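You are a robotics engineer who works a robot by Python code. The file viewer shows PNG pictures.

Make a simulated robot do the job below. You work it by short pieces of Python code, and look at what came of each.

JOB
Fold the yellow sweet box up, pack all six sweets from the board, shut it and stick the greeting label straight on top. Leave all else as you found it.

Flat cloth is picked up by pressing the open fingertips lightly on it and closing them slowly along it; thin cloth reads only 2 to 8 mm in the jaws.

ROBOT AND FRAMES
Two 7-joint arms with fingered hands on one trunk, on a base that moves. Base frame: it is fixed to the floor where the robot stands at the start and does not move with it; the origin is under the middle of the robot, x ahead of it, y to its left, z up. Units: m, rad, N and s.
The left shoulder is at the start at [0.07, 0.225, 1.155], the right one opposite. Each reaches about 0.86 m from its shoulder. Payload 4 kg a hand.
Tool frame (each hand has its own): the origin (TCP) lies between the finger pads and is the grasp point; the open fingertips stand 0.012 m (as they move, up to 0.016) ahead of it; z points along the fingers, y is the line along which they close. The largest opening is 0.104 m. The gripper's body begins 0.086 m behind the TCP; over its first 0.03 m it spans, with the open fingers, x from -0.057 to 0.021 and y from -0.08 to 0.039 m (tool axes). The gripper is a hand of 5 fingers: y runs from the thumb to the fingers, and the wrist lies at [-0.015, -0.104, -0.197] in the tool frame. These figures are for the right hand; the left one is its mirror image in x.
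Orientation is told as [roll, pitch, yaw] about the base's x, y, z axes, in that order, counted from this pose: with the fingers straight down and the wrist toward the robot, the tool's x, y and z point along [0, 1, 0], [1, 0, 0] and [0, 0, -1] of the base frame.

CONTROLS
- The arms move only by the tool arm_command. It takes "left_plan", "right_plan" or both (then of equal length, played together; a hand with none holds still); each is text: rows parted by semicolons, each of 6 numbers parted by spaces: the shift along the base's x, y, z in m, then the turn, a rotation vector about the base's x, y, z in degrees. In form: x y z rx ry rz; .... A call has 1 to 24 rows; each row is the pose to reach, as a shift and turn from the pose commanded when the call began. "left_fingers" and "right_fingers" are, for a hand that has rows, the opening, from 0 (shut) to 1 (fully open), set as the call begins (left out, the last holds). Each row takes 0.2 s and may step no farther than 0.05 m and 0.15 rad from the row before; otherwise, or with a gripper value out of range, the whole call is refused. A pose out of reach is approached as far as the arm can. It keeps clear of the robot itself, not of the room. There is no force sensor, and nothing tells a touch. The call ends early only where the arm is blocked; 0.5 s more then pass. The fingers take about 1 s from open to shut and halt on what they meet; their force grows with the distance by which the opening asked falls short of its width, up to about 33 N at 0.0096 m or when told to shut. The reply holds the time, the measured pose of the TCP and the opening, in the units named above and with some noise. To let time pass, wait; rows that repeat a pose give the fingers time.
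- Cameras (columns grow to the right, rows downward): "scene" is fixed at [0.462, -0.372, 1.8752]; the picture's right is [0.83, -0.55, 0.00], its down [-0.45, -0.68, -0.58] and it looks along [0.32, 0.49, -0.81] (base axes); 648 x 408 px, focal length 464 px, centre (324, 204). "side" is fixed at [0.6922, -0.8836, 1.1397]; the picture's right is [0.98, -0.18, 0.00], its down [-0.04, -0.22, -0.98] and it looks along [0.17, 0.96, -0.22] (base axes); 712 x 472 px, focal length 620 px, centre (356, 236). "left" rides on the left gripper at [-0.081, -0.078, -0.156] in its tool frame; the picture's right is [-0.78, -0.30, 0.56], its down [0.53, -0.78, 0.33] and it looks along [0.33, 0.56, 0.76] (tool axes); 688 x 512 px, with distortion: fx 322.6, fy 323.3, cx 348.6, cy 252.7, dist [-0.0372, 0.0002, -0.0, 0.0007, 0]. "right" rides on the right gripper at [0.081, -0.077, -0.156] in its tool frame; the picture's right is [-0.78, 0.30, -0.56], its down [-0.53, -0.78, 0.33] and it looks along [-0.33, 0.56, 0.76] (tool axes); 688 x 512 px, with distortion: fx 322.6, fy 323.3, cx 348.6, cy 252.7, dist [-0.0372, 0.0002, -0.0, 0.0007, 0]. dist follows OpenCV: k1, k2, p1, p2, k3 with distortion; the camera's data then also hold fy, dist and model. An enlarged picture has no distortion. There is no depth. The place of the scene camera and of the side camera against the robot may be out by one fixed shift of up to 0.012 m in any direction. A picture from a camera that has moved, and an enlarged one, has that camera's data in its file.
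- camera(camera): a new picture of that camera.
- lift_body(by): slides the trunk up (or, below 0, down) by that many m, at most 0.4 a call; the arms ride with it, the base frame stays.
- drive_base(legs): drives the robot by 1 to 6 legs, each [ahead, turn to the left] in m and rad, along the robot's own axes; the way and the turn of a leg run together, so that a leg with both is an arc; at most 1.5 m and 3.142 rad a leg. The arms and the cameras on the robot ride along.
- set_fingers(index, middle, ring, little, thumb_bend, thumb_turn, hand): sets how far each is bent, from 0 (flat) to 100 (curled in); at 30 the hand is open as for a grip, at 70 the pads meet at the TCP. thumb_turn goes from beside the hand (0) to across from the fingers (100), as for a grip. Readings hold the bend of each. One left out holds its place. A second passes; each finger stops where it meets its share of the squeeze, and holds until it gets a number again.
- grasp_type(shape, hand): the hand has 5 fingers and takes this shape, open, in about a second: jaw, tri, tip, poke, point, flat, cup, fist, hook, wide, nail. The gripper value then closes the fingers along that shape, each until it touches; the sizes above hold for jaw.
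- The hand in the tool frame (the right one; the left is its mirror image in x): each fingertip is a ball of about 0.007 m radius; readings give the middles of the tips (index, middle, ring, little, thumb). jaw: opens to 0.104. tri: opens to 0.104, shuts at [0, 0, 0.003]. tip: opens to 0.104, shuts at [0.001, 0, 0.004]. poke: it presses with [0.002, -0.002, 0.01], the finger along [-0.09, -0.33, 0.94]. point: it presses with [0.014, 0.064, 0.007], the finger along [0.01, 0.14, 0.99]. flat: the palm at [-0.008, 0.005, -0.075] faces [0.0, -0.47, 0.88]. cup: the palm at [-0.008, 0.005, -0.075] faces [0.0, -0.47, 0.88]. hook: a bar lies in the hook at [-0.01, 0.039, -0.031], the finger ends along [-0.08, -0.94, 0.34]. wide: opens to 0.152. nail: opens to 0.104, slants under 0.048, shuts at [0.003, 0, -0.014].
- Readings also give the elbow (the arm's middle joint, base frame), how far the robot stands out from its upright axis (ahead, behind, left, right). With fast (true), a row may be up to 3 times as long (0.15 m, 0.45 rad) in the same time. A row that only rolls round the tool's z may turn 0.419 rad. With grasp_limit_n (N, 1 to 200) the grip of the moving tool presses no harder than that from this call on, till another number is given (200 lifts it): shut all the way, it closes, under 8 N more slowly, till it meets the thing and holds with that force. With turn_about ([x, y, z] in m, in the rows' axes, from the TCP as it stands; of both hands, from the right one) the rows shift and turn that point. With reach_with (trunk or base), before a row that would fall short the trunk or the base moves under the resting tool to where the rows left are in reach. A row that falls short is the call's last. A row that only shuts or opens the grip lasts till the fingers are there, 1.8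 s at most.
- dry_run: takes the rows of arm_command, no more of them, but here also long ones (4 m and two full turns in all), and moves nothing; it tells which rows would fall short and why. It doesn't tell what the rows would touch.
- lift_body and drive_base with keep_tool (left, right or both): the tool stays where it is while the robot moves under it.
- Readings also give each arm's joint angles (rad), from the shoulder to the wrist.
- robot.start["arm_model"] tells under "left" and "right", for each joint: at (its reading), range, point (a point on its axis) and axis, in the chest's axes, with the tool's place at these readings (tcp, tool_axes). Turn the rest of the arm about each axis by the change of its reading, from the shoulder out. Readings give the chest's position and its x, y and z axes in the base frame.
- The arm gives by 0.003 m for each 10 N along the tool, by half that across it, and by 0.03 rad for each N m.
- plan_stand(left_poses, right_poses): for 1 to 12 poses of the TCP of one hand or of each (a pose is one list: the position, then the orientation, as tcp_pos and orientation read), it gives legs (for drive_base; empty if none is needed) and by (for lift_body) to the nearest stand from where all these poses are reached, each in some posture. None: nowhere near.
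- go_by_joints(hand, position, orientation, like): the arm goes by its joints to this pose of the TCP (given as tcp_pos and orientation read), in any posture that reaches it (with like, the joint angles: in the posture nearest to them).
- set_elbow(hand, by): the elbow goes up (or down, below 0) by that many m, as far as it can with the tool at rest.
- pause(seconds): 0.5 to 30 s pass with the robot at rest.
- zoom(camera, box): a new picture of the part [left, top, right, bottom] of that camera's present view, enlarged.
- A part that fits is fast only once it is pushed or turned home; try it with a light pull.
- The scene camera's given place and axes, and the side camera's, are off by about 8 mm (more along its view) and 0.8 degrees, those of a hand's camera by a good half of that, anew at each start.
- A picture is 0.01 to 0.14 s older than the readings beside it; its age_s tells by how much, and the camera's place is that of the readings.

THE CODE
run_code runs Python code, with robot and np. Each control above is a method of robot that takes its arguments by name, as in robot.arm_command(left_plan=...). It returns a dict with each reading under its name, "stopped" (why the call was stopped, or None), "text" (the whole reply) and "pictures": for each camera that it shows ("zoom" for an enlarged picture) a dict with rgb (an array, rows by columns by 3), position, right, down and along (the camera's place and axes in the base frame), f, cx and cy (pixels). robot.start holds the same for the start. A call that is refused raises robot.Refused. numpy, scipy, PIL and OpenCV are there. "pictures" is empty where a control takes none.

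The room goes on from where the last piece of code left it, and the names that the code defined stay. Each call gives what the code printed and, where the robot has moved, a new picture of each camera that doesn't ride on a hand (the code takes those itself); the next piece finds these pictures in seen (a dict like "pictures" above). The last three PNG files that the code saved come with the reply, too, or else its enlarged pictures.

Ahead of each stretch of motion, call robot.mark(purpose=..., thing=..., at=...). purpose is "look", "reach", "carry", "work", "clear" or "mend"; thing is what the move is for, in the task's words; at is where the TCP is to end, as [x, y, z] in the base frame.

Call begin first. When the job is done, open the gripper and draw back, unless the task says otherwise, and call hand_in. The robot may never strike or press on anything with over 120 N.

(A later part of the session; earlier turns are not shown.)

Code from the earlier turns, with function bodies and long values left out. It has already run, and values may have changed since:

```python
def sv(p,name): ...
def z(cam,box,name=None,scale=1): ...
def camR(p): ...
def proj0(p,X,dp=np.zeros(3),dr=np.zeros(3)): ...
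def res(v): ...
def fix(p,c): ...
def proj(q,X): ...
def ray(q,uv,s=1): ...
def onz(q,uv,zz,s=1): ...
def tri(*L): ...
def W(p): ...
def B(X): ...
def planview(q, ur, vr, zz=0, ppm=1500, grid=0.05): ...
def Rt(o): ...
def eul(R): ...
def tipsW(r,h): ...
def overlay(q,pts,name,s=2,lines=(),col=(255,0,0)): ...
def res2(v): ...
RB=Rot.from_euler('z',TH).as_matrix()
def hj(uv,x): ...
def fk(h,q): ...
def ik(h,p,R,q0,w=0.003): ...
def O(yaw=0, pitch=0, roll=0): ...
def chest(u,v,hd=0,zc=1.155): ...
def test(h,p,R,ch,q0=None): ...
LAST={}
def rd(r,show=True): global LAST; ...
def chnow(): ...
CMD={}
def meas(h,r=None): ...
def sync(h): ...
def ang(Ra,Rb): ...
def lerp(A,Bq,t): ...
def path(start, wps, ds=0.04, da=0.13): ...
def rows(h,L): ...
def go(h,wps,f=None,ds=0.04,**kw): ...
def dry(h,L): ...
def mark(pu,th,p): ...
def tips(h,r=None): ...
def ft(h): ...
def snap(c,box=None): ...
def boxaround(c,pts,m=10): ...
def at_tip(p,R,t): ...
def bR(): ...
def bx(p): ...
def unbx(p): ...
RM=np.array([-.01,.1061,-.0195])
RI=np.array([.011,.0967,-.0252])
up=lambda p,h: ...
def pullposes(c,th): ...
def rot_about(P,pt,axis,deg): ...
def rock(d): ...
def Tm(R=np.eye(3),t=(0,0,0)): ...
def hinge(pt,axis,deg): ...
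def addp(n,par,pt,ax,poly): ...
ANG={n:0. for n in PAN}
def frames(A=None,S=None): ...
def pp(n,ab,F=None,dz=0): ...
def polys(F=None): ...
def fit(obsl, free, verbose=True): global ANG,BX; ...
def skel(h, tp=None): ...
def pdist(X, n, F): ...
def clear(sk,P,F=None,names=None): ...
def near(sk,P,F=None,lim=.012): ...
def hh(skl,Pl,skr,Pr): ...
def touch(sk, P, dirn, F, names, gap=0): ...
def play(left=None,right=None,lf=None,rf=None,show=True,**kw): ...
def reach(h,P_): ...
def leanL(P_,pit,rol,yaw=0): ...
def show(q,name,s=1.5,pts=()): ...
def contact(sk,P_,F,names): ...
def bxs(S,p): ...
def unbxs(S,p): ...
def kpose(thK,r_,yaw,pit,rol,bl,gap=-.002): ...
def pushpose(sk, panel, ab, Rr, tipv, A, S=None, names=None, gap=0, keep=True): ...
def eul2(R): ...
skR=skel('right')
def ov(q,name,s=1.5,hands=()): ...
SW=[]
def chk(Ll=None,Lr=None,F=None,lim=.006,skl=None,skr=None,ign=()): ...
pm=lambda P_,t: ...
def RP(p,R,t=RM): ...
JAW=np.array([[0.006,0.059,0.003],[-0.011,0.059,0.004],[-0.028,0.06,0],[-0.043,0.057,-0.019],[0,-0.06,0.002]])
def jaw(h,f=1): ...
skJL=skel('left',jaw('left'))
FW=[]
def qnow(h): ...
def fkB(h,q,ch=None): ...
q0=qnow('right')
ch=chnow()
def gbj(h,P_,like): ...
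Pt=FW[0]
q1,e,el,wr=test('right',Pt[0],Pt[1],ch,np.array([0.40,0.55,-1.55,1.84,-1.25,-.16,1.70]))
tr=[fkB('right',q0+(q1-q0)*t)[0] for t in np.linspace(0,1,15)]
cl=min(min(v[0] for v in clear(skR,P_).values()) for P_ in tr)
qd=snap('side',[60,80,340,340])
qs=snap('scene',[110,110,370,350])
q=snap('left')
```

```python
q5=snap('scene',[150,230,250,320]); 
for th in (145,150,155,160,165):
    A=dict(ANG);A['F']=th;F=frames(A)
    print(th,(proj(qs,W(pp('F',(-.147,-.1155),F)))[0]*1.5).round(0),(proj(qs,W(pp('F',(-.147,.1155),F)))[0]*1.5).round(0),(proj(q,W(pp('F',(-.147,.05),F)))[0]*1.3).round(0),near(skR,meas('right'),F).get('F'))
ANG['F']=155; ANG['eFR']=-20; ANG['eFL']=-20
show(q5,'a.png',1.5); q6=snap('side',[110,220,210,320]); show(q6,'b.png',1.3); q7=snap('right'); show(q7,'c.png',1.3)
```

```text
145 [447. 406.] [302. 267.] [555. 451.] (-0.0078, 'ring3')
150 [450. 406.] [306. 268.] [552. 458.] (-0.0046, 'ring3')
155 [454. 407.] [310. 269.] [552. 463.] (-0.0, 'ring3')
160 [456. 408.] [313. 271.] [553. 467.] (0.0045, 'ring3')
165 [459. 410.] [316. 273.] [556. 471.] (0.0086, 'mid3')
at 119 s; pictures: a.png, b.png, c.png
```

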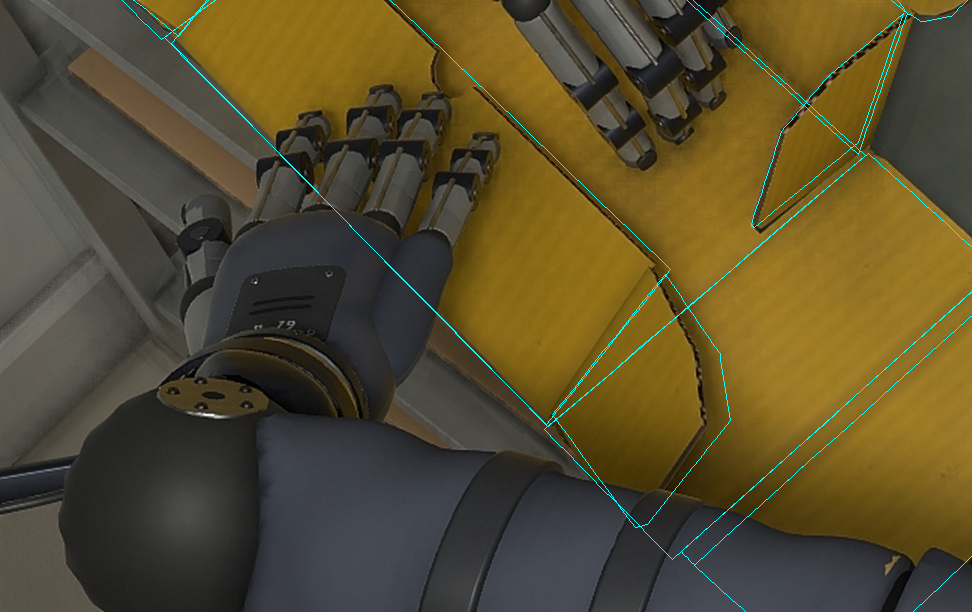

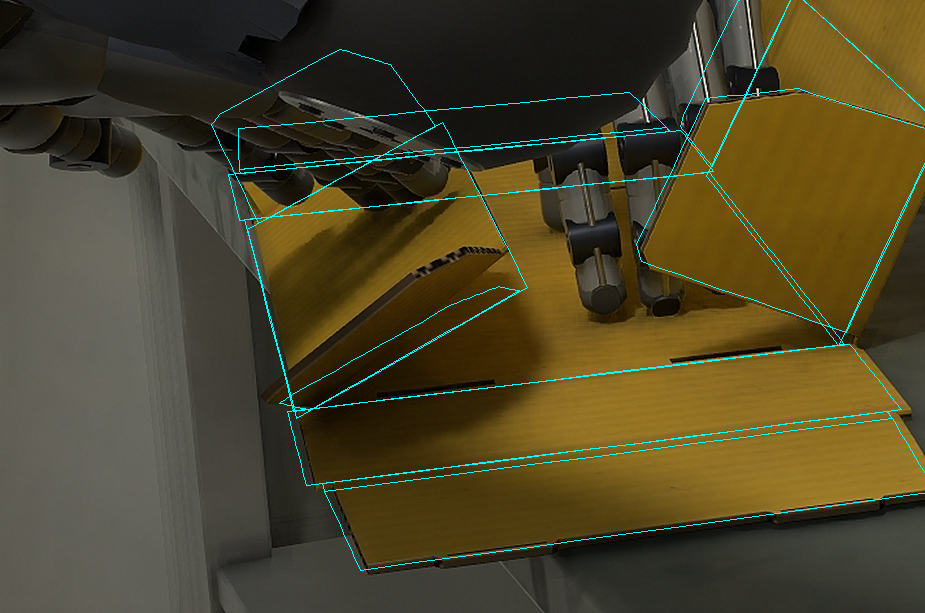

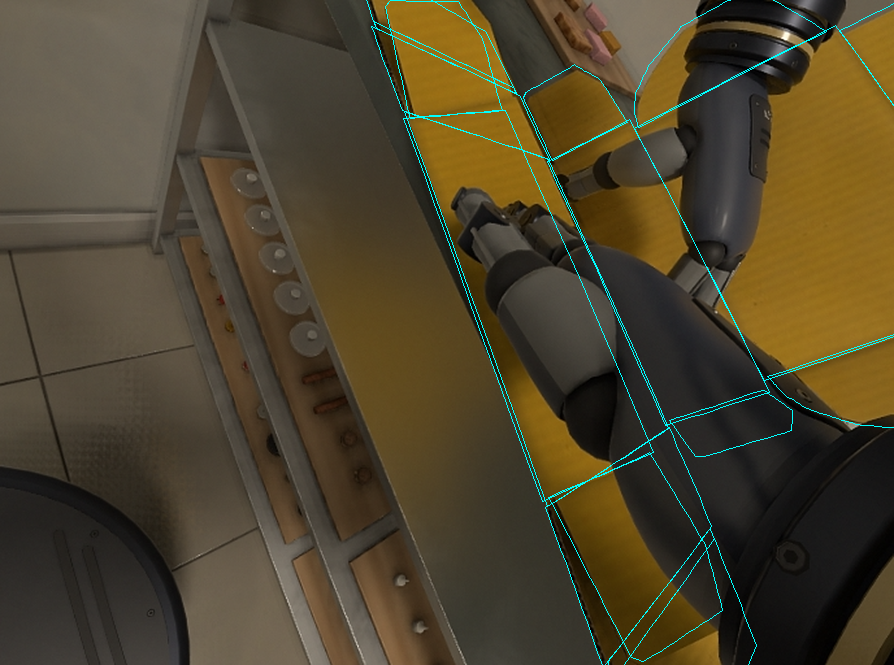

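```python
P_=CMD['right']
r=play(right=path(P_,[(P_[0]+[.006,0,-.014],O(40,-3),.006)]))
print(unbx(tips('right')).round(4))
q6=snap('side',[110,220,210,320]); ANG['F']=160; show(q6,'b.png',1.3); q5=snap('scene',[150,230,250,320]); show(q5,'a.png',1.5)
```

```text
t 122.3 stopped: None chest [-0.546 -0.201  0.331]
  left [-0.0708 -0.0673  0.0083] ypr [-95.5   1.4   1.3] w 0.0904 q [ 1.36  0.87 -1.7   1.74  1.96 -0.88 -1.05] el [-0.25  0.26  0.28]
  right [-0.2135 -0.1098 -0.0036] ypr [42.7  5.5 -1.5] w 0.0 q [ 1.1   0.25 -1.76  2.2   0.31 -1.39  1.28] el [-0.18 -0.49  0.18]
  err right [-0.0095  0.0048  0.0247] [ 4.5 -7.4  2.7]
[[-0.0641  0.0183  0.0293]
 [-0.0403  0.0127  0.0288]
 [-0.0284 -0.0082  0.0342]
 [-0.0291 -0.0416  0.0406]
 [-0.1137  0.0058  0.0473]]
at 124 s; pictures: scene, side, b.png, a.png
```

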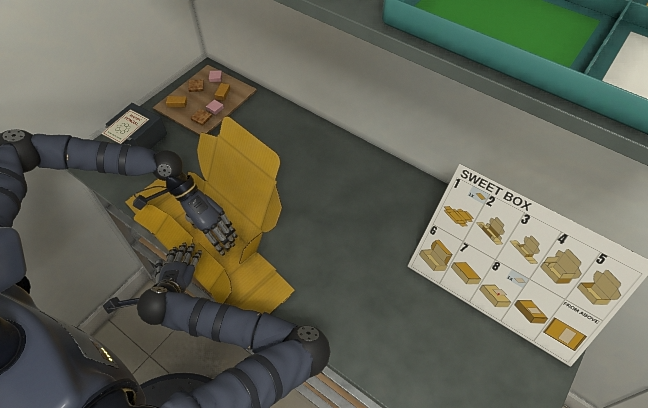

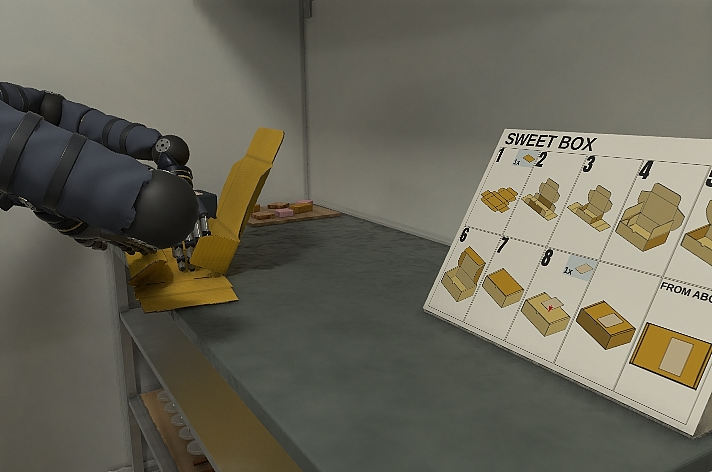

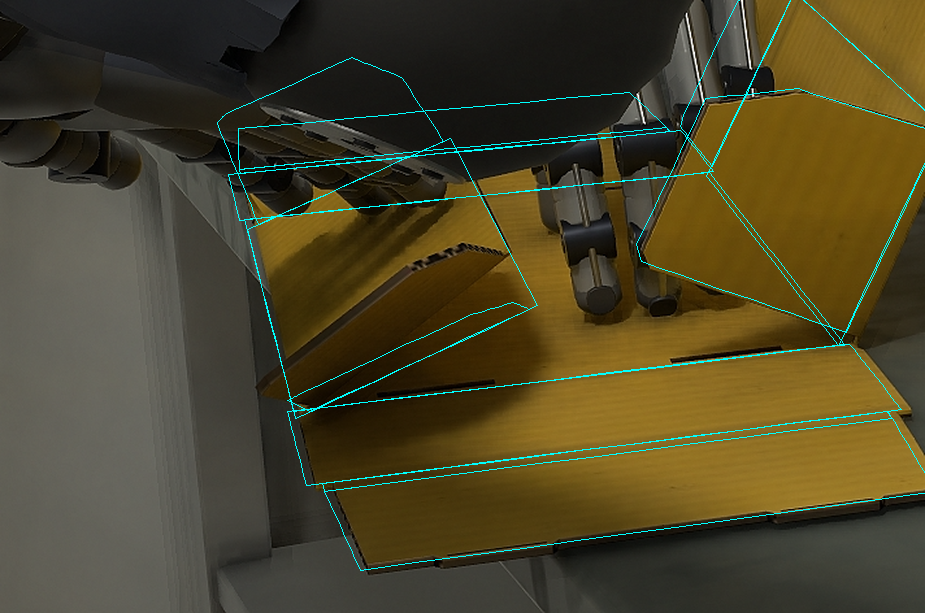

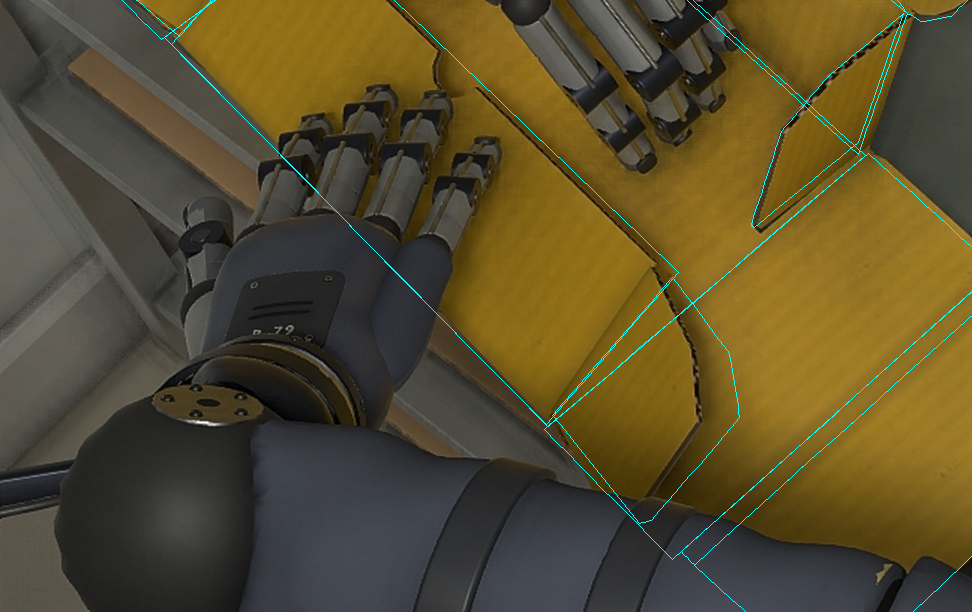

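```python
skJR=skel('right',jaw('right')); JI=JAW[0]; JM=JAW[1]; JT=JAW[4]
A=dict(ANG); A.update(F=75,eFR=-12,eFL=-12); Fq=frames(A)
Pmid=RP([-.135,-.06,.095],O(25,-8))
Lr=path(CMD['right'],[FW[6]+(.02,),FW[5]+(.02,),FW[4]+(.02,),Pmid],.035)
print([reach('right',P_) for P_ in Lr], near(skJR,Pmid,Fq,.02),near(skR,Pmid,Fq,.02), hh(skJL,meas('left'),skJR,Pmid))
Pm2=RP([-.125,-.10,.105],O(10,-25)); print(reach('right',Pm2), near(skJR,Pm2,Fq,.02),near(skR,Pm2,Fq,.02))
EF=[]
for e,yaw,pit,h_ in [(-12,-5,-18,.045),(20,-5,-18,.045),(50,0,-16,.045),(80,5,-12,.045),(110,10,-8,.045),(135,10,-4,.045),(155,10,0,.045)]:
    A=dict(ANG); A.update(F=78,eFR=e); F=frames(A); Rr=O(yaw,pit)
    P_=(at_tip(pp('eFR',(-.076-h_,-.164),F),Rr,JI),Rr); P_=touch(skJR,P_,F['eFR'][:3,2],F,['eFR'])
    X,tag,pn=contact(skJR,P_,F,['eFR']); loc=((X-F['eFR'][:3,3])@F['eFR'][:3,:3]).round(3)
    EF.append(P_); print(e,P_[0].round(3),tag,loc,near(skJR,P_,F,.015),hh(skJL,meas('left'),skJR,P_),reach('right',P_))
q=qnow('right'); ch=chnow()
for P_ in [Pmid,Pm2]+EF: q,e,el,wr=test('right',P_[0],P_[1],ch,q); print(q.round(2),round(e,4),el.round(2))
```

```text
[0.344, 0.332, 0.321, 0.313, 0.306, 0.301, 0.297, 0.281, 0.268, 0.259, 0.254, 0.252, 0.253] {} {} (0.164, 'palm', 'mid2')
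0.29 {} {}
-12 [-0.287 -0.206  0.055] mid2 [-0.141 -0.176 -0.009] {'eFR': (0.0001, 'mid2')} (0.157, 'idx3', 'idx3') 0.264
20 [-0.249 -0.221  0.064] mid2 [-0.136 -0.185 -0.01 ] {'eFR': (0.0001, 'mid2')} (0.136, 'idx3', 'idx3') 0.275
50 [-0.22  -0.217  0.068] idx2 [-0.142 -0.165 -0.011] {'eFR': (0.0001, 'idx2')} (0.109, 'mid1', 'idx3') 0.291
80 [-0.201 -0.202  0.067] idx2 [-0.143 -0.165 -0.011] {'eFR': (0.0001, 'idx2')} (0.082, 'mid1', 'idx3') 0.302
110 [-0.195 -0.181  0.064] idx2 [-0.143 -0.164 -0.011] {'eFR': (0.0001, 'idx2')} (0.061, 'idx2', 'idx3') 0.309
135 [-0.201 -0.161  0.058] idx2 [-0.143 -0.163 -0.011] {'eFR': (0.0001, 'idx2')} (0.053, 'idx1', 'idx3') 0.311
155 [-0.21  -0.147  0.052] idx2 [-0.143 -0.162 -0.011] {'eFR': (0.0, 'idx2')} (0.055, 'idx1', 'mid2') 0.309
[ 1.29 -0.07 -1.61  2.46  0.9  -1.99  1.92] 0.0001 [-0.16 -0.39  0.24]
[ 1.34 -0.01 -1.36  2.33  1.36 -1.99  2.07] 0.0 [-0.16 -0.41  0.26]
[ 1.25  0.22 -1.6   2.42  1.02 -1.94  2.19] 0.0 [-0.17 -0.48  0.23]
[ 1.29  0.33 -1.55  2.38  1.04 -1.87  2.05] 0.0 [-0.17 -0.52  0.24]
[ 1.33  0.36 -1.55  2.33  1.02 -1.8   1.88] 0.0 [-0.17 -0.53  0.26]
[ 1.35  0.33 -1.58  2.29  0.94 -1.76  1.8 ] 0.0 [-0.17 -0.52  0.26]
[ 1.36  0.28 -1.62  2.27  0.86 -1.72  1.76] 0.0 [-0.16 -0.5   0.26]
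[ 1.35  0.2  -1.67  2.26  0.76 -1.76  1.82] 0.0 [-0.16 -0.47  0.26]
[ 1.33  0.13 -1.73  2.26  0.67 -1.82  1.89] 0.0 [-0.16 -0.45  0.25]
at 124 s; pictures: none, as the robot has not moved
```

```python
print({k:v for k,v in LAST.items() if 'trunk' in k or 'stands' in k or 'robot' in k})
EF2=[]
for e,yaw,pit,h_ in [(-12,5,-8,.048),(20,5,-8,.048),(50,8,-8,.046),(80,12,-6,.045),(110,15,-4,.045),(135,15,-2,.045),(152,15,0,.045)]:
    A=dict(ANG); A.update(F=78,eFR=e); F=frames(A); Rr=O(yaw,pit)
    P_=(at_tip(pp('eFR',(-.076-h_,-.160),F),Rr,JI),Rr); P_=touch(skJR,P_,F['eFR'][:3,2],F,['eFR']); EF2.append(P_)
    X,tag,pn=contact(skJR,P_,F,['eFR']); print(e,tag,((X-F['eFR'][:3,3])@F['eFR'][:3,:3]).round(3),near(skJR,P_,F,.015))
for d in ([0,0,.13],[-.1,0,0],[-.1,0,.08]):
    c2=(ch[0]+d,ch[1]); q=qnow('right'); print(d)
    for P_ in [FW[5],Pmid]+EF2[::2]+SW[::3]: q,e,el,wr=test('right',P_[0],P_[1],c2,q); print('  ',q.round(2),round(e,4),el.round(2))
```

```text
{'trunk travel left (down, up)': [-0.65, 0.29], 'robot x, y, heading': [0.1607, 0.0355, 0.332], 'stands out': [0.544, 0.27, 0.534, 0.358]}
-12 mid2 [-0.141 -0.171 -0.01 ] {'eFR': (0.0001, 'mid2')}
20 mid2 [-0.135 -0.179 -0.011] {'eFR': (0.0001, 'mid2')}
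50 idx2 [-0.144 -0.16  -0.011] {'eFR': (0.0001, 'idx2')}
80 idx2 [-0.143 -0.159 -0.011] {'eFR': (0.0, 'idx2')}
110 idx2 [-0.143 -0.158 -0.011] {'eFR': (0.0001, 'idx2')}
135 idx2 [-0.143 -0.158 -0.011] {'eFR': (0.0001, 'idx2')}
152 idx2 [-0.142 -0.157 -0.011] {'eFR': (-0.0, 'idx2')}
[0, 0, 0.13]
   [ 0.9   0.28 -1.94  1.99 -0.02 -1.11  1.33] 0.0 [-0.23 -0.5   0.26]
   [ 0.77  0.14 -1.78  2.3   0.24 -1.89  1.52] 0.0001 [-0.25 -0.45  0.22]
   [ 0.71  0.38 -1.74  2.29  0.15 -1.83  1.7 ] 0.0 [-0.27 -0.53  0.22]
   [ 0.83  0.45 -1.64  2.22  0.3  -1.68  1.56] 0.0 [-0.25 -0.55  0.25]
   [ 0.87  0.38 -1.66  2.13  0.26 -1.58  1.47] 0.0 [-0.24 -0.53  0.26]
   [ 0.83  0.29 -1.72  2.09  0.14 -1.62  1.53] 0.0 [-0.24 -0.5   0.24]
   [ 0.97  0.59 -2.55  1.71 -1.24 -0.97  2.38] 0.0002 [-0.26 -0.6   0.29]
   [ 1.2   0.72 -2.55  1.95 -1.24 -0.71  2.29] 0.0 [-0.25 -0.64  0.36]
   [ 1.43  0.58 -2.55  2.01 -0.9  -0.45  2.11] 0.0001 [-0.2  -0.6   0.41]
[-0.1, 0, 0]
   [ 1.19  0.33 -1.69  2.04  0.46 -1.09  1.11] 0.0 [-0.28 -0.52  0.21]
   [ 1.32  0.17 -1.52  2.29  0.88 -1.76  1.57] 0.0001 [-0.26 -0.46  0.25]
   [ 1.25  0.38 -1.57  2.3   0.77 -1.78  1.73] 0.0 [-0.28 -0.53  0.23]
   [ 1.3   0.46 -1.52  2.14  0.83 -1.62  1.5 ] 0.0 [-0.28 -0.56  0.25]
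   [ 1.31  0.39 -1.55  2.06  0.76 -1.51  1.4 ] 0.0 [-0.28 -0.53  0.25]
   [ 1.29  0.3  -1.59  2.06  0.65 -1.55  1.48] 0.0 [-0.27 -0.51  0.24]
   [ 0.49  0.98 -1.34  1.98 -0.27 -0.19  1.09] 0.0003 [-0.48 -0.69  0.16]
   [ 1.15  1.04 -1.87  2.09  0.04 -0.14  1.04] 0.0002 [-0.41 -0.7   0.25]
   [ 1.73  0.71 -2.34  2.02  0.25 -0.05  1.17] 0.0001 [-0.32 -0.63  0.36]
[-0.1, 0, 0.08]
   [ 1.08  0.32 -1.8   1.9   0.28 -0.95  1.16] 0.0 [-0.3  -0.51  0.26]
   [ 1.13  0.21 -1.66  2.23  0.62 -1.67  1.51] 0.0001 [-0.28 -0.48  0.27]
   [ 1.06  0.41 -1.67  2.2   0.52 -1.67  1.67] 0.0 [-0.31 -0.54  0.26]
   [ 1.13  0.46 -1.61  2.06  0.62 -1.51  1.49] 0.0 [-0.3  -0.56  0.28]
   [ 1.15  0.39 -1.63  1.97  0.57 -1.41  1.39] 0.0 [-0.29 -0.53  0.28]
   [ 1.12  0.3  -1.66  1.96  0.45 -1.45  1.47] 0.0 [-0.29 -0.51  0.27]
   [ 1.18  0.63 -2.48  1.72 -1.22 -0.75  2.5 ] 0.0003 [-0.33 -0.61  0.29]
   [ 1.45  0.69 -2.53  1.88 -1.28 -0.53  2.57] 0.0 [-0.32 -0.63  0.36]
   [ 1.61  0.56 -2.48  1.86 -1.3  -0.21  2.69] 0.0001 [-0.29 -0.59  0.41]
at 124 s; pictures: none, as the robot has not moved
```

```python
def ikseq(h,Ps,q=None,pr=True):
    q=qnow(h) if q is None else q; ch=chnow(); out=[]
    for P_ in Ps:
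        q,e,el,wr=test(h,P_[0],P_[1],ch,q); out.append(q)
        if pr: print('  ',q.round(2),round(e,4),el.round(2),reach(h,P_))
    return out
RLit=np.array([-.055,.074,-.033]); RRing=np.array([-.033,.098,-.024])
def push2(sk,panel,ab,Rr,tipv,A,names=None):
    F=frames(A); names=names or [panel]; P_=(at_tip(pp(panel,ab,F),Rr,tipv),Rr); P_=touch(sk,P_,F[panel][:3,2],F,names)
    X,tag,pn=contact(sk,P_,F,names); return P_,tag,((X-F[pn][:3,3])@F[pn][:3,:3]).round(3),F
EF=[]
for e,yaw,pit,tv,ab in [(-12,76,14,RLit,(-.118,-.168)),(20,76,12,RLit,(-.118,-.172)),(50,76,8,RRing,(-.112,-.164)),(80,80,4,RM,(-.108,-.160)),(110,88,0,RM,(-.108,-.172)),(130,96,-4,RI,(-.112,-.160)),(150,100,-8,RI,(-.114,-.166))]:
    A=dict(ANG); A.update(F=78,eFR=e); P_,tag,loc,F=push2(skR,'eFR',ab,O(yaw,pit),tv,A)
    EF.append(P_); print(e,P_[0].round(3),tag,loc,near(skR,P_,F,.012),hh(skJL,meas('left'),skR,P_),reach('right',P_))
Pa=(EF[0][0]+bR()@[-.012,.0,0],EF[0][1])
Pb=(FW[4][0]+[-.022,-.035,.0],O(68,16))
Lr=path(CMD['right'],[FW[6]+(.02,),FW[5]+(.02,),FW[4]+(.02,),Pb,Pa],.04)
print([reach('right',P_) for P_ in Lr]); print([near(skR,P_,Fq,.005) for P_ in Lr[7:]])
_=ikseq('right',[FW[5],FW[4],Pb,Pa]+EF)
```

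```text
-12 [-0.283 -0.264 -0.015] lit2 [-0.132 -0.184 -0.011] {'eFR': (0.0001, 'lit2')} (0.145, 'idx2', 'ring3') 0.25
20 [-0.25  -0.275 -0.005] lit3 [-0.118 -0.172 -0.01 ] {'eFR': (0.0, 'lit3')} (0.122, 'idx2', 'ring3') 0.265
50 [-0.214 -0.292  0.003] ring3 [-0.112 -0.164 -0.01 ] {'eFR': (0.0001, 'ring3')} (0.104, 'idx3', 'ring3') 0.287
80 [-0.173 -0.289  0.012] mid3 [-0.108 -0.161 -0.01 ] {'eFR': (0.0001, 'mid3')} (0.074, 'mid2', 'ring3') 0.326
110 [-0.143 -0.267  0.022] mid3 [-0.108 -0.173 -0.01 ] {'eFR': (0.0, 'mid3'), 'eKR': (-0.0012, 'lit3')} (0.039, 'mid2', 'ring3') 0.368
130 [-0.124 -0.245  0.024] idx3 [-0.113 -0.159 -0.01 ] {'eFR': (0.0, 'idx3'), 'eKR': (0.0057, 'lit1')} (0.018, 'idx2', 'ring3') 0.403
150 [-0.122 -0.227  0.031] idx3 [-0.115 -0.165 -0.01 ] {'F': (0.0107, 'th2'), 'eFR': (0.0001, 'idx3')} (0.003, 'mid1', 'lit3') 0.414
[0.344, 0.332, 0.321, 0.313, 0.306, 0.301, 0.297, 0.284, 0.273, 0.259, 0.249, 0.244, 0.242]
[{'F': (-0.0076, 'lit3')}, {}, {}, {}, {}, {}]
   [ 1.1   0.26 -1.77  2.27  0.28 -1.37  1.27] 0.0 [-0.19 -0.49  0.18] 0.306
   [ 1.07  0.33 -1.85  2.3   0.1  -1.18  1.23] 0.0 [-0.2  -0.52  0.18] 0.297
   [ 1.15  0.5  -1.94  2.39  0.11 -0.92  1.12] 0.0 [-0.21 -0.57  0.2 ] 0.273
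   [ 1.33  0.99 -2.24  2.49  0.06 -0.45  0.89] 0.0002 [-0.29 -0.7   0.27] 0.242
   [ 1.37  0.98 -2.24  2.47  0.1  -0.42  0.89] 0.0 [-0.29 -0.69  0.28] 0.25
   [ 1.58  0.95 -2.34  2.42  0.25 -0.33  0.87] 0.0 [-0.28 -0.69  0.32] 0.265
   [ 1.82  0.85 -2.49  2.34  0.4  -0.23  0.89] 0.0001 [-0.26 -0.67  0.37] 0.287
   [ 1.95  0.68 -2.55  2.2   1.08 -0.11  0.33] 0.0009 [-0.23 -0.63  0.42] 0.326
   [ 1.76  0.7  -2.19  2.05  1.77 -0.46 -0.45] 0.0003 [-0.22 -0.63  0.37] 0.368
   [ 1.71  0.59 -2.09  1.91  1.91 -0.61 -0.63] 0.0 [-0.2  -0.6   0.36] 0.403
   [ 1.74  0.48 -2.08  1.86  1.92 -0.68 -0.62] 0.0 [-0.18 -0.57  0.37] 0.414
at 124 s; pictures: none, as the robot has not moved
```

```python
def reach2(h,P_,c2):
    sh=c2[0]+c2[1]@np.array([.0698,.225 if h=='left' else -.225,0]); wr=P_[0]+P_[1]@np.array([-.015 if h=='right' else .015,-.104,-.197]); return round(float(np.linalg.norm(wr-sh)),3)
ch=chnow(); c2=(ch[0]+[-.12,0,0],ch[1])
EF=[]
for e,yaw,pit,tv,ab in [(-12,20,-12,RM,(-.124,-.160)),(20,22,-16,RM,(-.122,-.163)),(50,26,-22,RM,(-.118,-.168)),(80,32,-28,RI,(-.116,-.158)),(110,38,-34,RI,(-.114,-.162)),(130,42,-38,RI,(-.112,-.164)),(150,45,-42,RI,(-.112,-.166))]:
    A=dict(ANG); A.update(F=78,eFR=e); P_,tag,loc,F=push2(skR,'eFR',ab,O(yaw,pit),tv,A)
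    EF.append(P_); print(e,P_[0].round(3),tag,loc,near(skR,P_,F,.012),hh(skJL,meas('left'),skR,P_),reach2('right',P_,c2))
SW=[]
for ph,yaw,pit in [(0,48,12),(15,49,12),(30,52,12),(50,56,10),(70,60,8),(92,64,6)]:
    A=dict(ANG); A.update(oR=ph,eFR=max(75,ph),eKR=max(77,ph),F=76)
    P_,tag,loc,F=push2(skR,'oR',(-.058,-.175),O(yaw,pit),RM,A,names=['oR','bR','iR'])
    SW.append(P_); print(ph,P_[0].round(3),tag,loc,near(skR,P_,F,.012),hh(skJL,meas('left'),skR,P_),reach2('right',P_,c2))
q=qnow('right')
for P_ in [FW[5],FW[4]]+EF+SW: q,e,el,wr=test('right',P_[0],P_[1],c2,q); print('  ',q.round(2),round(e,4),el.round(2))
print(test('left',*meas('left'),c2,qnow('left')))
```

```text
-12 [-0.325 -0.232  0.043] ring3 [-0.129 -0.182 -0.01 ] {'eFR': (0.0001, 'ring3')} (0.148, 'idx2', 'mid3') 0.282
20 [-0.29  -0.248  0.056] mid2 [-0.14  -0.166 -0.011] {'eFR': (0.0001, 'mid2')} (0.13, 'idx2', 'mid3') 0.314
50 [-0.258 -0.25   0.068] mid2 [-0.136 -0.171 -0.011] {'eFR': (0.0001, 'mid2')} (0.107, 'mid2', 'mid3') 0.362
80 [-0.226 -0.249  0.069] idx2 [-0.134 -0.16  -0.011] {'F': (0.0096, 'th2'), 'eFR': (0.0001, 'idx2')} (0.081, 'mid1', 'mid2') 0.417
110 [-0.207 -0.232  0.079] idx3 [-0.115 -0.162 -0.01 ] {'eFR': (0.0001, 'idx3')} (0.055, 'mid1', 'mid2') 0.464
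130 [-0.202 -0.217  0.083] idx3 [-0.113 -0.164 -0.01 ] {'eFR': (0.0, 'idx3')} (0.044, 'idx2', 'mid2') 0.491
150 [-0.204 -0.202  0.087] idx3 [-0.113 -0.166 -0.01 ] {'F': (0.0074, 'th2'), 'eFR': (0.0, 'idx3')} (0.037, 'idx2', 'mid2') 0.51
0 [-0.242 -0.298 -0.089] lit1 [-0.075 -0.264 -0.011] {'oR': (0.0104, 'mid1'), 'bR': (0.0069, 'mid1'), 'iR': (0.0001, 'lit1'), 'counter': (-0.0007, 'ring3')} (0.132, 'idx3', 'mid3') 0.368
15 [-0.241 -0.305 -0.059] mid1 [-0.077 -0.211 -0.011] {'oR': (0.0086, 'mid2'), 'bR': (0.0052, 'mid2'), 'iR': (0.0001, 'mid1'), 'counter': (-0.0004, 'ring3')} (0.129, 'idx3', 'mid3') 0.351
30 [-0.237 -0.306 -0.033] mid1 [-0.076 -0.217 -0.011] {'oR': (0.0056, 'mid2'), 'bR': (0.0041, 'mid2'), 'iR': (0.0001, 'mid1'), 'counter': (0.0081, 'ring3')} (0.125, 'idx3', 'mid3') 0.344
50 [-0.231 -0.297 -0.003] mid2 [-0.062 -0.193 -0.011] {'oR': (0.0008, 'mid2'), 'bR': (0.0001, 'mid2'), 'iR': (0.0006, 'mid2')} (0.115, 'idx3', 'mid3') 0.341
70 [-0.224 -0.284  0.015] mid3 [-0.057 -0.176 -0.01 ] {'oR': (0.0001, 'mid3'), 'bR': (0.0022, 'mid3'), 'iR': (0.0035, 'mid2')} (0.104, 'idx2', 'mid3') 0.349
92 [-0.217 -0.268  0.025] mid3 [-0.057 -0.176 -0.01 ] {'F': (0.0059, 'idx3'), 'eFR': (0.0026, 'mid3'), 'oR': (0.0, 'mid3'), 'bR': (0.0057, 'mid3'), 'iR': (0.0093, 'mid3')} (0.087, 'mid1', 'ring3') 0.363
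   [ 1.21  0.34 -1.68  1.99  0.5  -1.04  1.07] 0.0001 [-0.3  -0.52  0.22]
   [ 1.16  0.4  -1.71  2.02  0.37 -0.84  1.01] 0.0 [-0.31 -0.54  0.21]
   [ 1.3   0.51 -1.63  2.36  0.84 -1.57  1.49] 0.0001 [-0.31 -0.57  0.25]
   [ 1.35  0.57 -1.56  2.25  1.01 -1.5   1.29] 0.0 [-0.32 -0.59  0.27]
   [ 1.39  0.54 -1.51  2.07  1.19 -1.49  1.06] 0.0 [-0.31 -0.58  0.28]
   [ 1.4   0.47 -1.5   1.85  1.32 -1.5   0.81] 0.0 [-0.3  -0.56  0.28]
   [ 1.43  0.35 -1.49  1.65  1.42 -1.57  0.63] 0.0 [-0.28 -0.52  0.29]
   [ 1.44  0.25 -1.5   1.53  1.46 -1.62  0.53] 0.0 [-0.28 -0.49  0.29]
   [ 1.46  0.16 -1.51  1.43  1.5  -1.68  0.47] 0.0 [-0.27 -0.46  0.3 ]
   [ 0.6   0.92 -1.31  2.04  0.44 -0.57  0.52] 0.0002 [-0.47 -0.68  0.16]
   [ 0.67  0.98 -1.31  2.11  0.53 -0.59  0.49] 0.0 [-0.47 -0.69  0.18]
   [ 0.77  1.01 -1.34  2.14  0.68 -0.59  0.39] 0.0 [-0.46 -0.7   0.2 ]
   [ 0.9   0.98 -1.36  2.15  0.89 -0.67  0.27] 0.0 [-0.44 -0.69  0.21]
   [ 1.    0.93 -1.37  2.12  1.04 -0.74  0.16] 0.0 [-0.42 -0.68  0.22]
   [ 1.06  0.86 -1.38  2.06  1.14 -0.81  0.08] 0.0 [-0.4  -0.66  0.22]
(array([ 1.342 ,  0.5849, -1.5898,  1.1379,  2.1185, -1.0991, -1.3314]), np.float64(9.621187412126341e-05), array([-0.3156,  0.1873,  0.2688]), array([-0.05  ,  0.0404,  0.2032]))
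at 124 s; pictures: none, as the robot has not moved
```

```python
Pb=(FW[4][0]+[-.035,-.03,.004],O(52,12))
mark('clear','front wall of the sweet box',Pb[0])
r=play(right=path(CMD['right'],[FW[7]+(.02,),FW[6]+(.02,),FW[5]+(.02,),FW[4]+(.02,),Pb],.03))
if play.ok:
    mark('reach','right front ear of the sweet box',EF[0][0])
    r=robot.drive_base(legs=[[-.12,0]],keep_tool='both'); rd(r); print(r['text'][:300])
    for h in ('left','right'): print(h,(meas(h)[0]-CMD[h][0]).round(4))
ANG.update(F=75,eFR=-10,eFL=-10)
qs=snap('scene',[110,110,370,350]); qd=snap('side',[60,80,340,340]); show(qs,'a.png',1.5); show(qd,'b.png',1.5)
```

```text
TEXT: ["right hand out of reach, approached as far as the arm can: row 9 (row 9: the arm would meet the robot's body; short by 0.006 m and 0.017 rad)"]
STOPPED None
t 126.6 stopped: None chest [-0.541 -0.2    0.331]
  left [-0.0699 -0.066   0.0086] ypr [-96.2   1.3   0.7] w 0.0896 q [ 1.37  0.87 -1.69  1.74  1.97 -0.89 -1.05] el [-0.24  0.26  0.28]
  right [-0.2838 -0.1234  0.0094] ypr [52.5 12.6 -0.2] w 0.0 q [ 1.02  0.33 -1.88  2.44  0.05 -1.39  1.27] el [-0.21 -0.51  0.16]
  err right [0.003  0.0037 0.0007] [ 0.3 -0.5  0.4]
at 128 s; pictures: scene, side, a.png, b.png
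```

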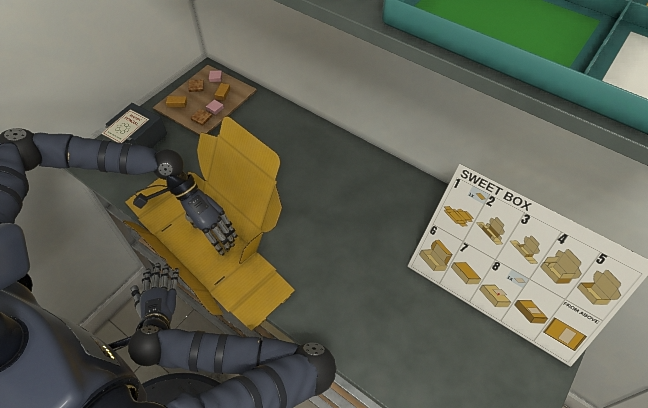

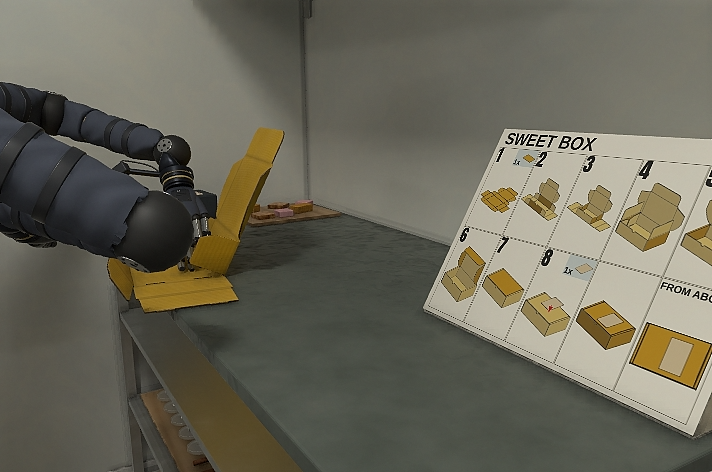

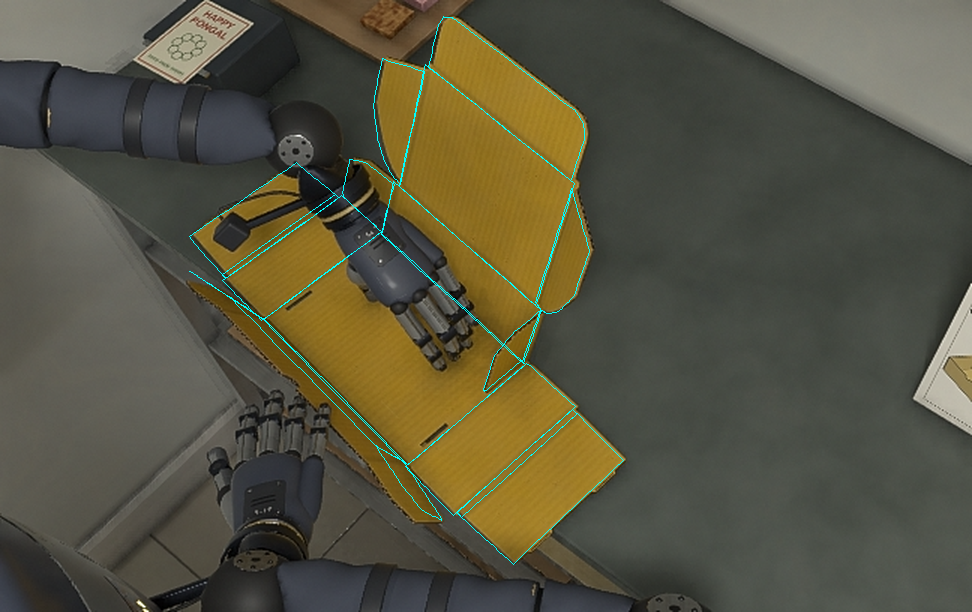

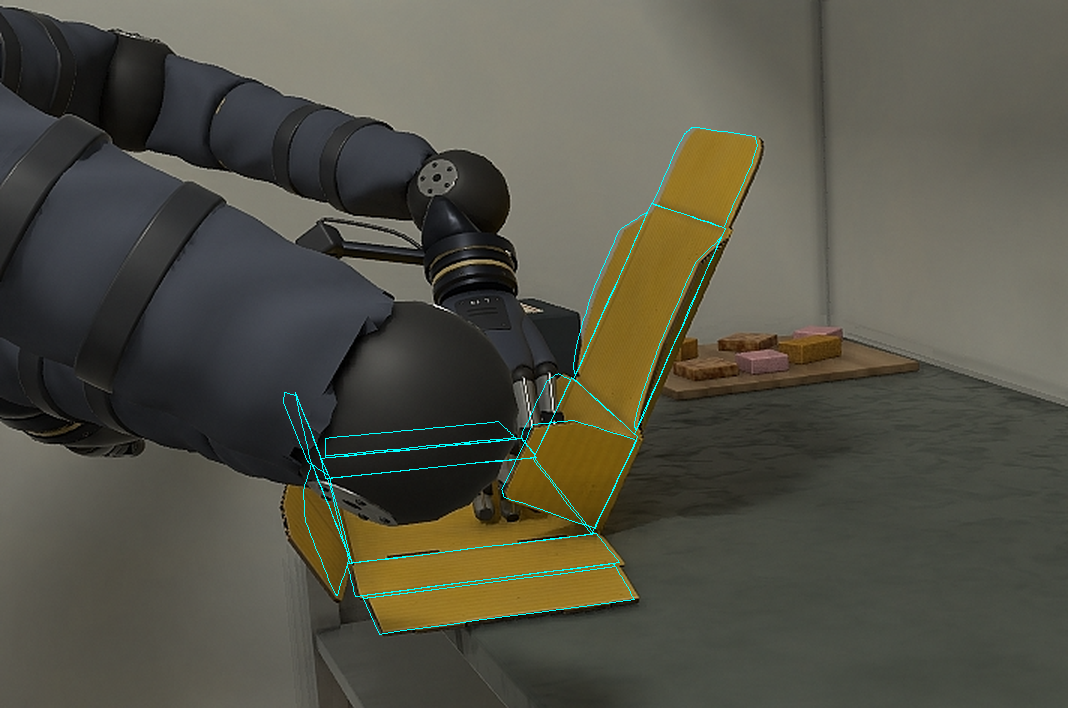

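```python
sync('right')
mark('reach','right front ear of the sweet box',EF[0][0])
r=robot.drive_base(legs=[[-.12,0]],keep_tool='both'); rd(r); print(r['text'][:200])
for h in ('left','right'): print(h,(meas(h)[0]-CMD[h][0]).round(4))
Pa=(EF[0][0]+[-.022,0,0],EF[0][1])
A=dict(ANG); A.update(F=60); Fq=frames(A)
Lr=path(CMD['right'],[(CMD['right'][0]+[-.03,-.02,.005],O(47,8)),Pa],.04); print([near(skR,P_,Fq,.008) for P_ in Lr],[reach('right',P_) for P_ in Lr])
qs=snap('scene',[110,110,370,350]); qd=snap('side',[60,80,340,340]); show(qs,'a.png',1.5); show(qd,'b.png',1.5)
```

```text
t 131.8 stopped: None chest [-0.664 -0.2    0.331]
  left [-0.0693 -0.066   0.0095] ypr [-95.9   1.3   1. ] w 0.09 q [ 1.35  0.58 -1.6   1.14  2.12 -1.1  -1.33] el [-0.31  0.19  0.27]
  right [-0.285  -0.1239  0.0103] ypr [52.4 12.6 -0.1] w 0.0 q [ 1.21  0.45 -1.78  2.19  0.31 -0.99  1.16] el [-0.31 -0.55  0.22]
clock: 131.8
left_tcp_pos: [0.5609, 0.3197, 0.8331]
left_orientation: [0.017, -0.023, -1.335]
left_gripper_width: 0.09
left_shape: jaw
left_bend: [31.0, 30.0, 30.0, 30.0, 38.0, 97.0]
left_fingertips: 
left [ 0.0009 -0.001   0.014 ]
right [-0.0012 -0.0005  0.0009]
[{}, {}, {}, {}, {'eFR': (0.0058, 'ring3')}, {}] [0.302, 0.29, 0.281, 0.273, 0.267, 0.263]
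at 133 s; pictures: scene, side, a.png, b.png
```

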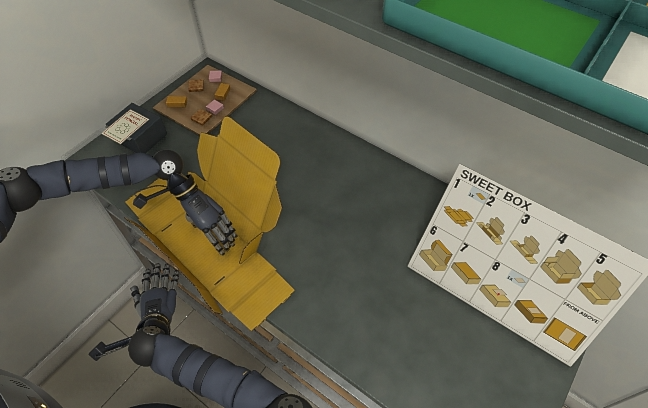

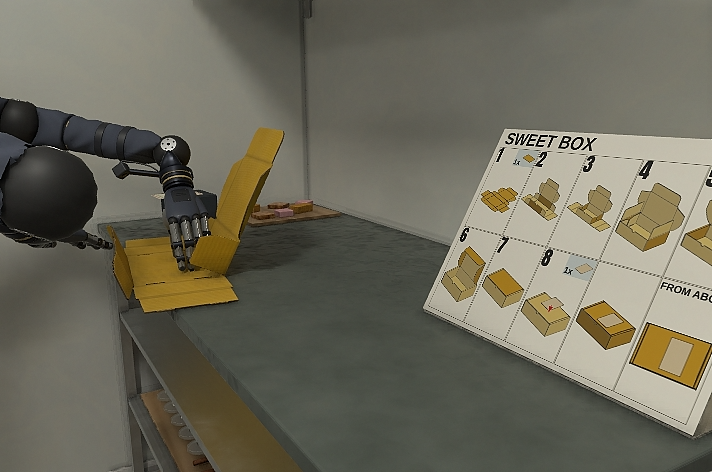

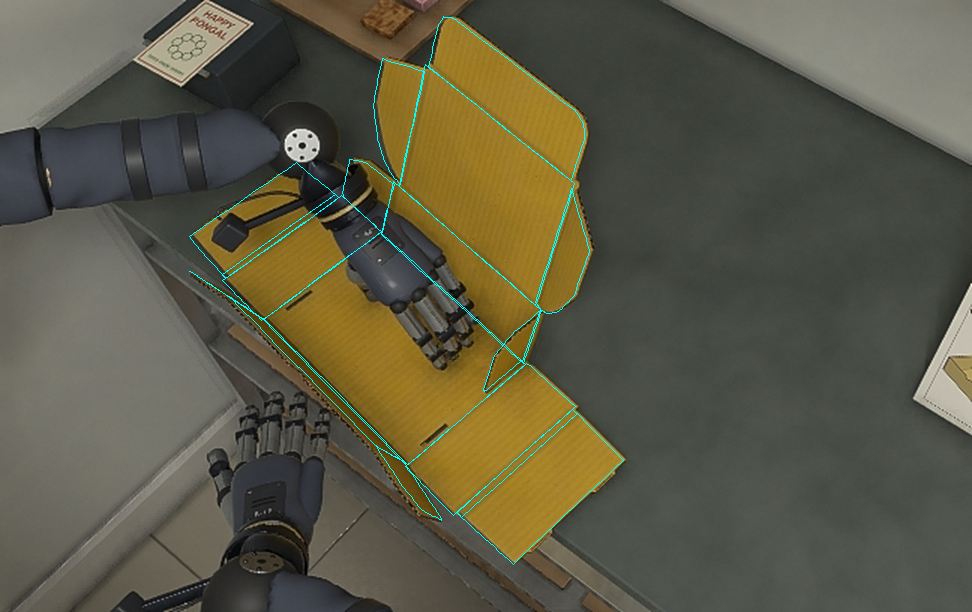

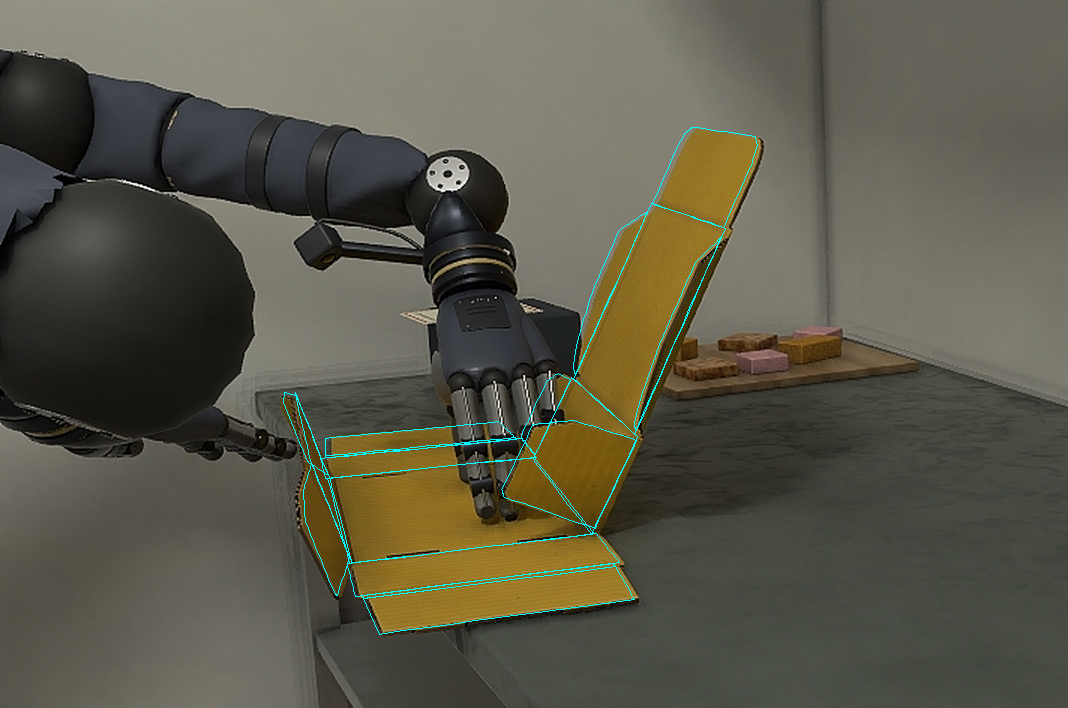

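```python
q6=snap('side',[90,210,190,320]); q5=snap('scene',[110,200,270,340])
show(q6,'b.png',1.5); show(q5,'a.png',1.6)
```

```text
at 133 s; pictures: b.png, a.png
```

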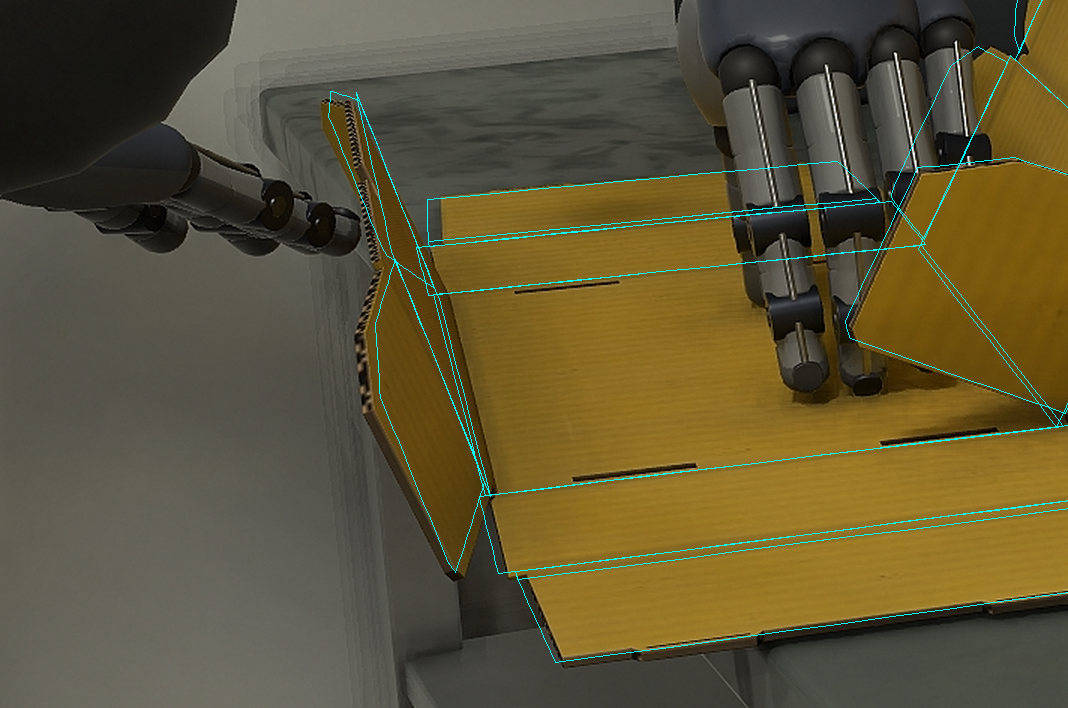

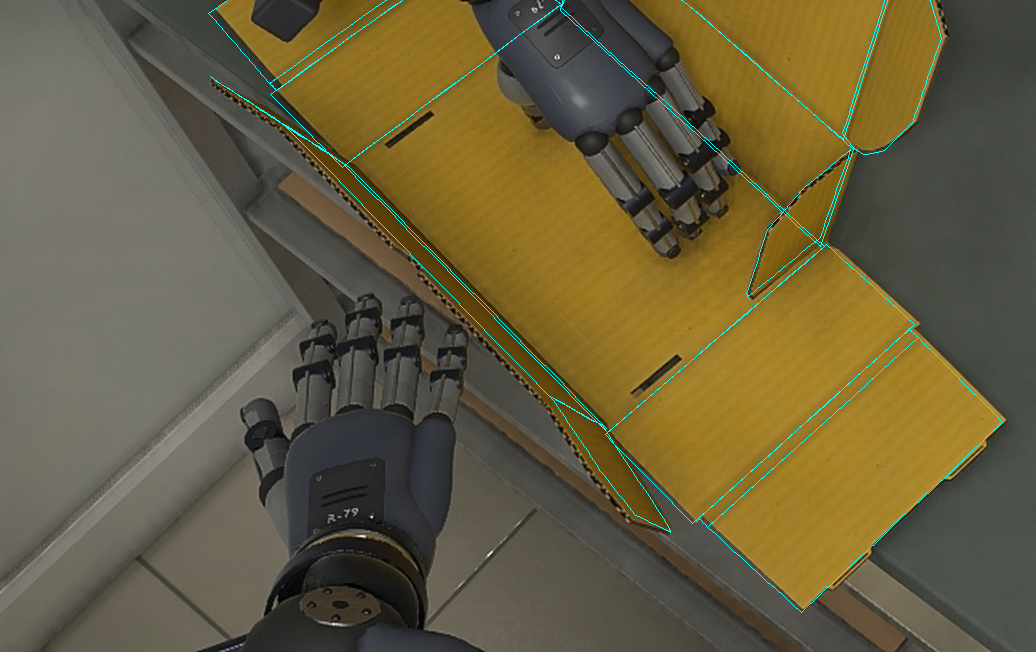

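```python
fit([(q6,1.5,'eFR',(-.082,-.1855),(457,578)),(q6,1.5,'eFR',(-.1295,-.1865),(369,412)),(q6,1.5,'F',(-.147,-.1155),(380,268)),(q5,1.6,'eFR',(-.1295,-.1865),(629,520)),(q5,1.6,'iR',(.0702,-.264),(1006,420)),(q5,1.6,'iR',(-.0702,-.264),(803,608)),(q5,1.6,'oR',(.0775,-.189),(919,323)),(q6,1.5,'iL',(-.0702,.264),(441,198)),(q6,1.5,'iR',(-.0702,-.264),(563,662))],['u','v','th','F','eFR'])
print(unbx(tips('right')).round(3),near(skR,meas('right'),lim=.02))
Pa=(EF[0][0]+[-.022,0,0],EF[0][1])
Lr=path(CMD['right'],[(CMD['right'][0]+[-.025,-.025,.005],O(46,8)),Pa],.04)
r=play(right=Lr)
q6=snap('side',[90,210,190,320]); show(q6,'b.png',1.5)
```

```text
{'u': np.float64(-87.7), 'v': np.float64(-63.0), 'th': np.float64(-6.5), 'F': np.float64(69.4), 'eFR': np.float64(-11.1)} res mm [1.1 0.8 2.4 0.9 0.  0.7 0.6 0.3 0.5]
[[-0.153 -0.001  0.055]
 [-0.128 -0.003  0.052]
 [-0.114 -0.022  0.056]
 [-0.109 -0.055  0.061]
 [-0.2   -0.024  0.068]] {'F': (0.0024, 'lit3')}
t 135.5 stopped: None chest [-0.663 -0.2    0.332]
  left [-0.0687 -0.0673  0.0088] ypr [-95.9   1.4   1.1] w 0.0942 q [ 1.35  0.59 -1.59  1.15  2.12 -1.1  -1.32] el [-0.31  0.19  0.27]
  right [-0.349  -0.2315  0.0423] ypr [ 20.2 -12.3   0.3] w 0.0 q [ 1.23  0.49 -1.59  2.44  0.8  -1.67  1.53] el [-0.31 -0.56  0.23]
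  err right [-0.0018  0.0006 -0.0004] [0.2 0.3 0.1]
at 136 s; pictures: scene, side, b.png
```

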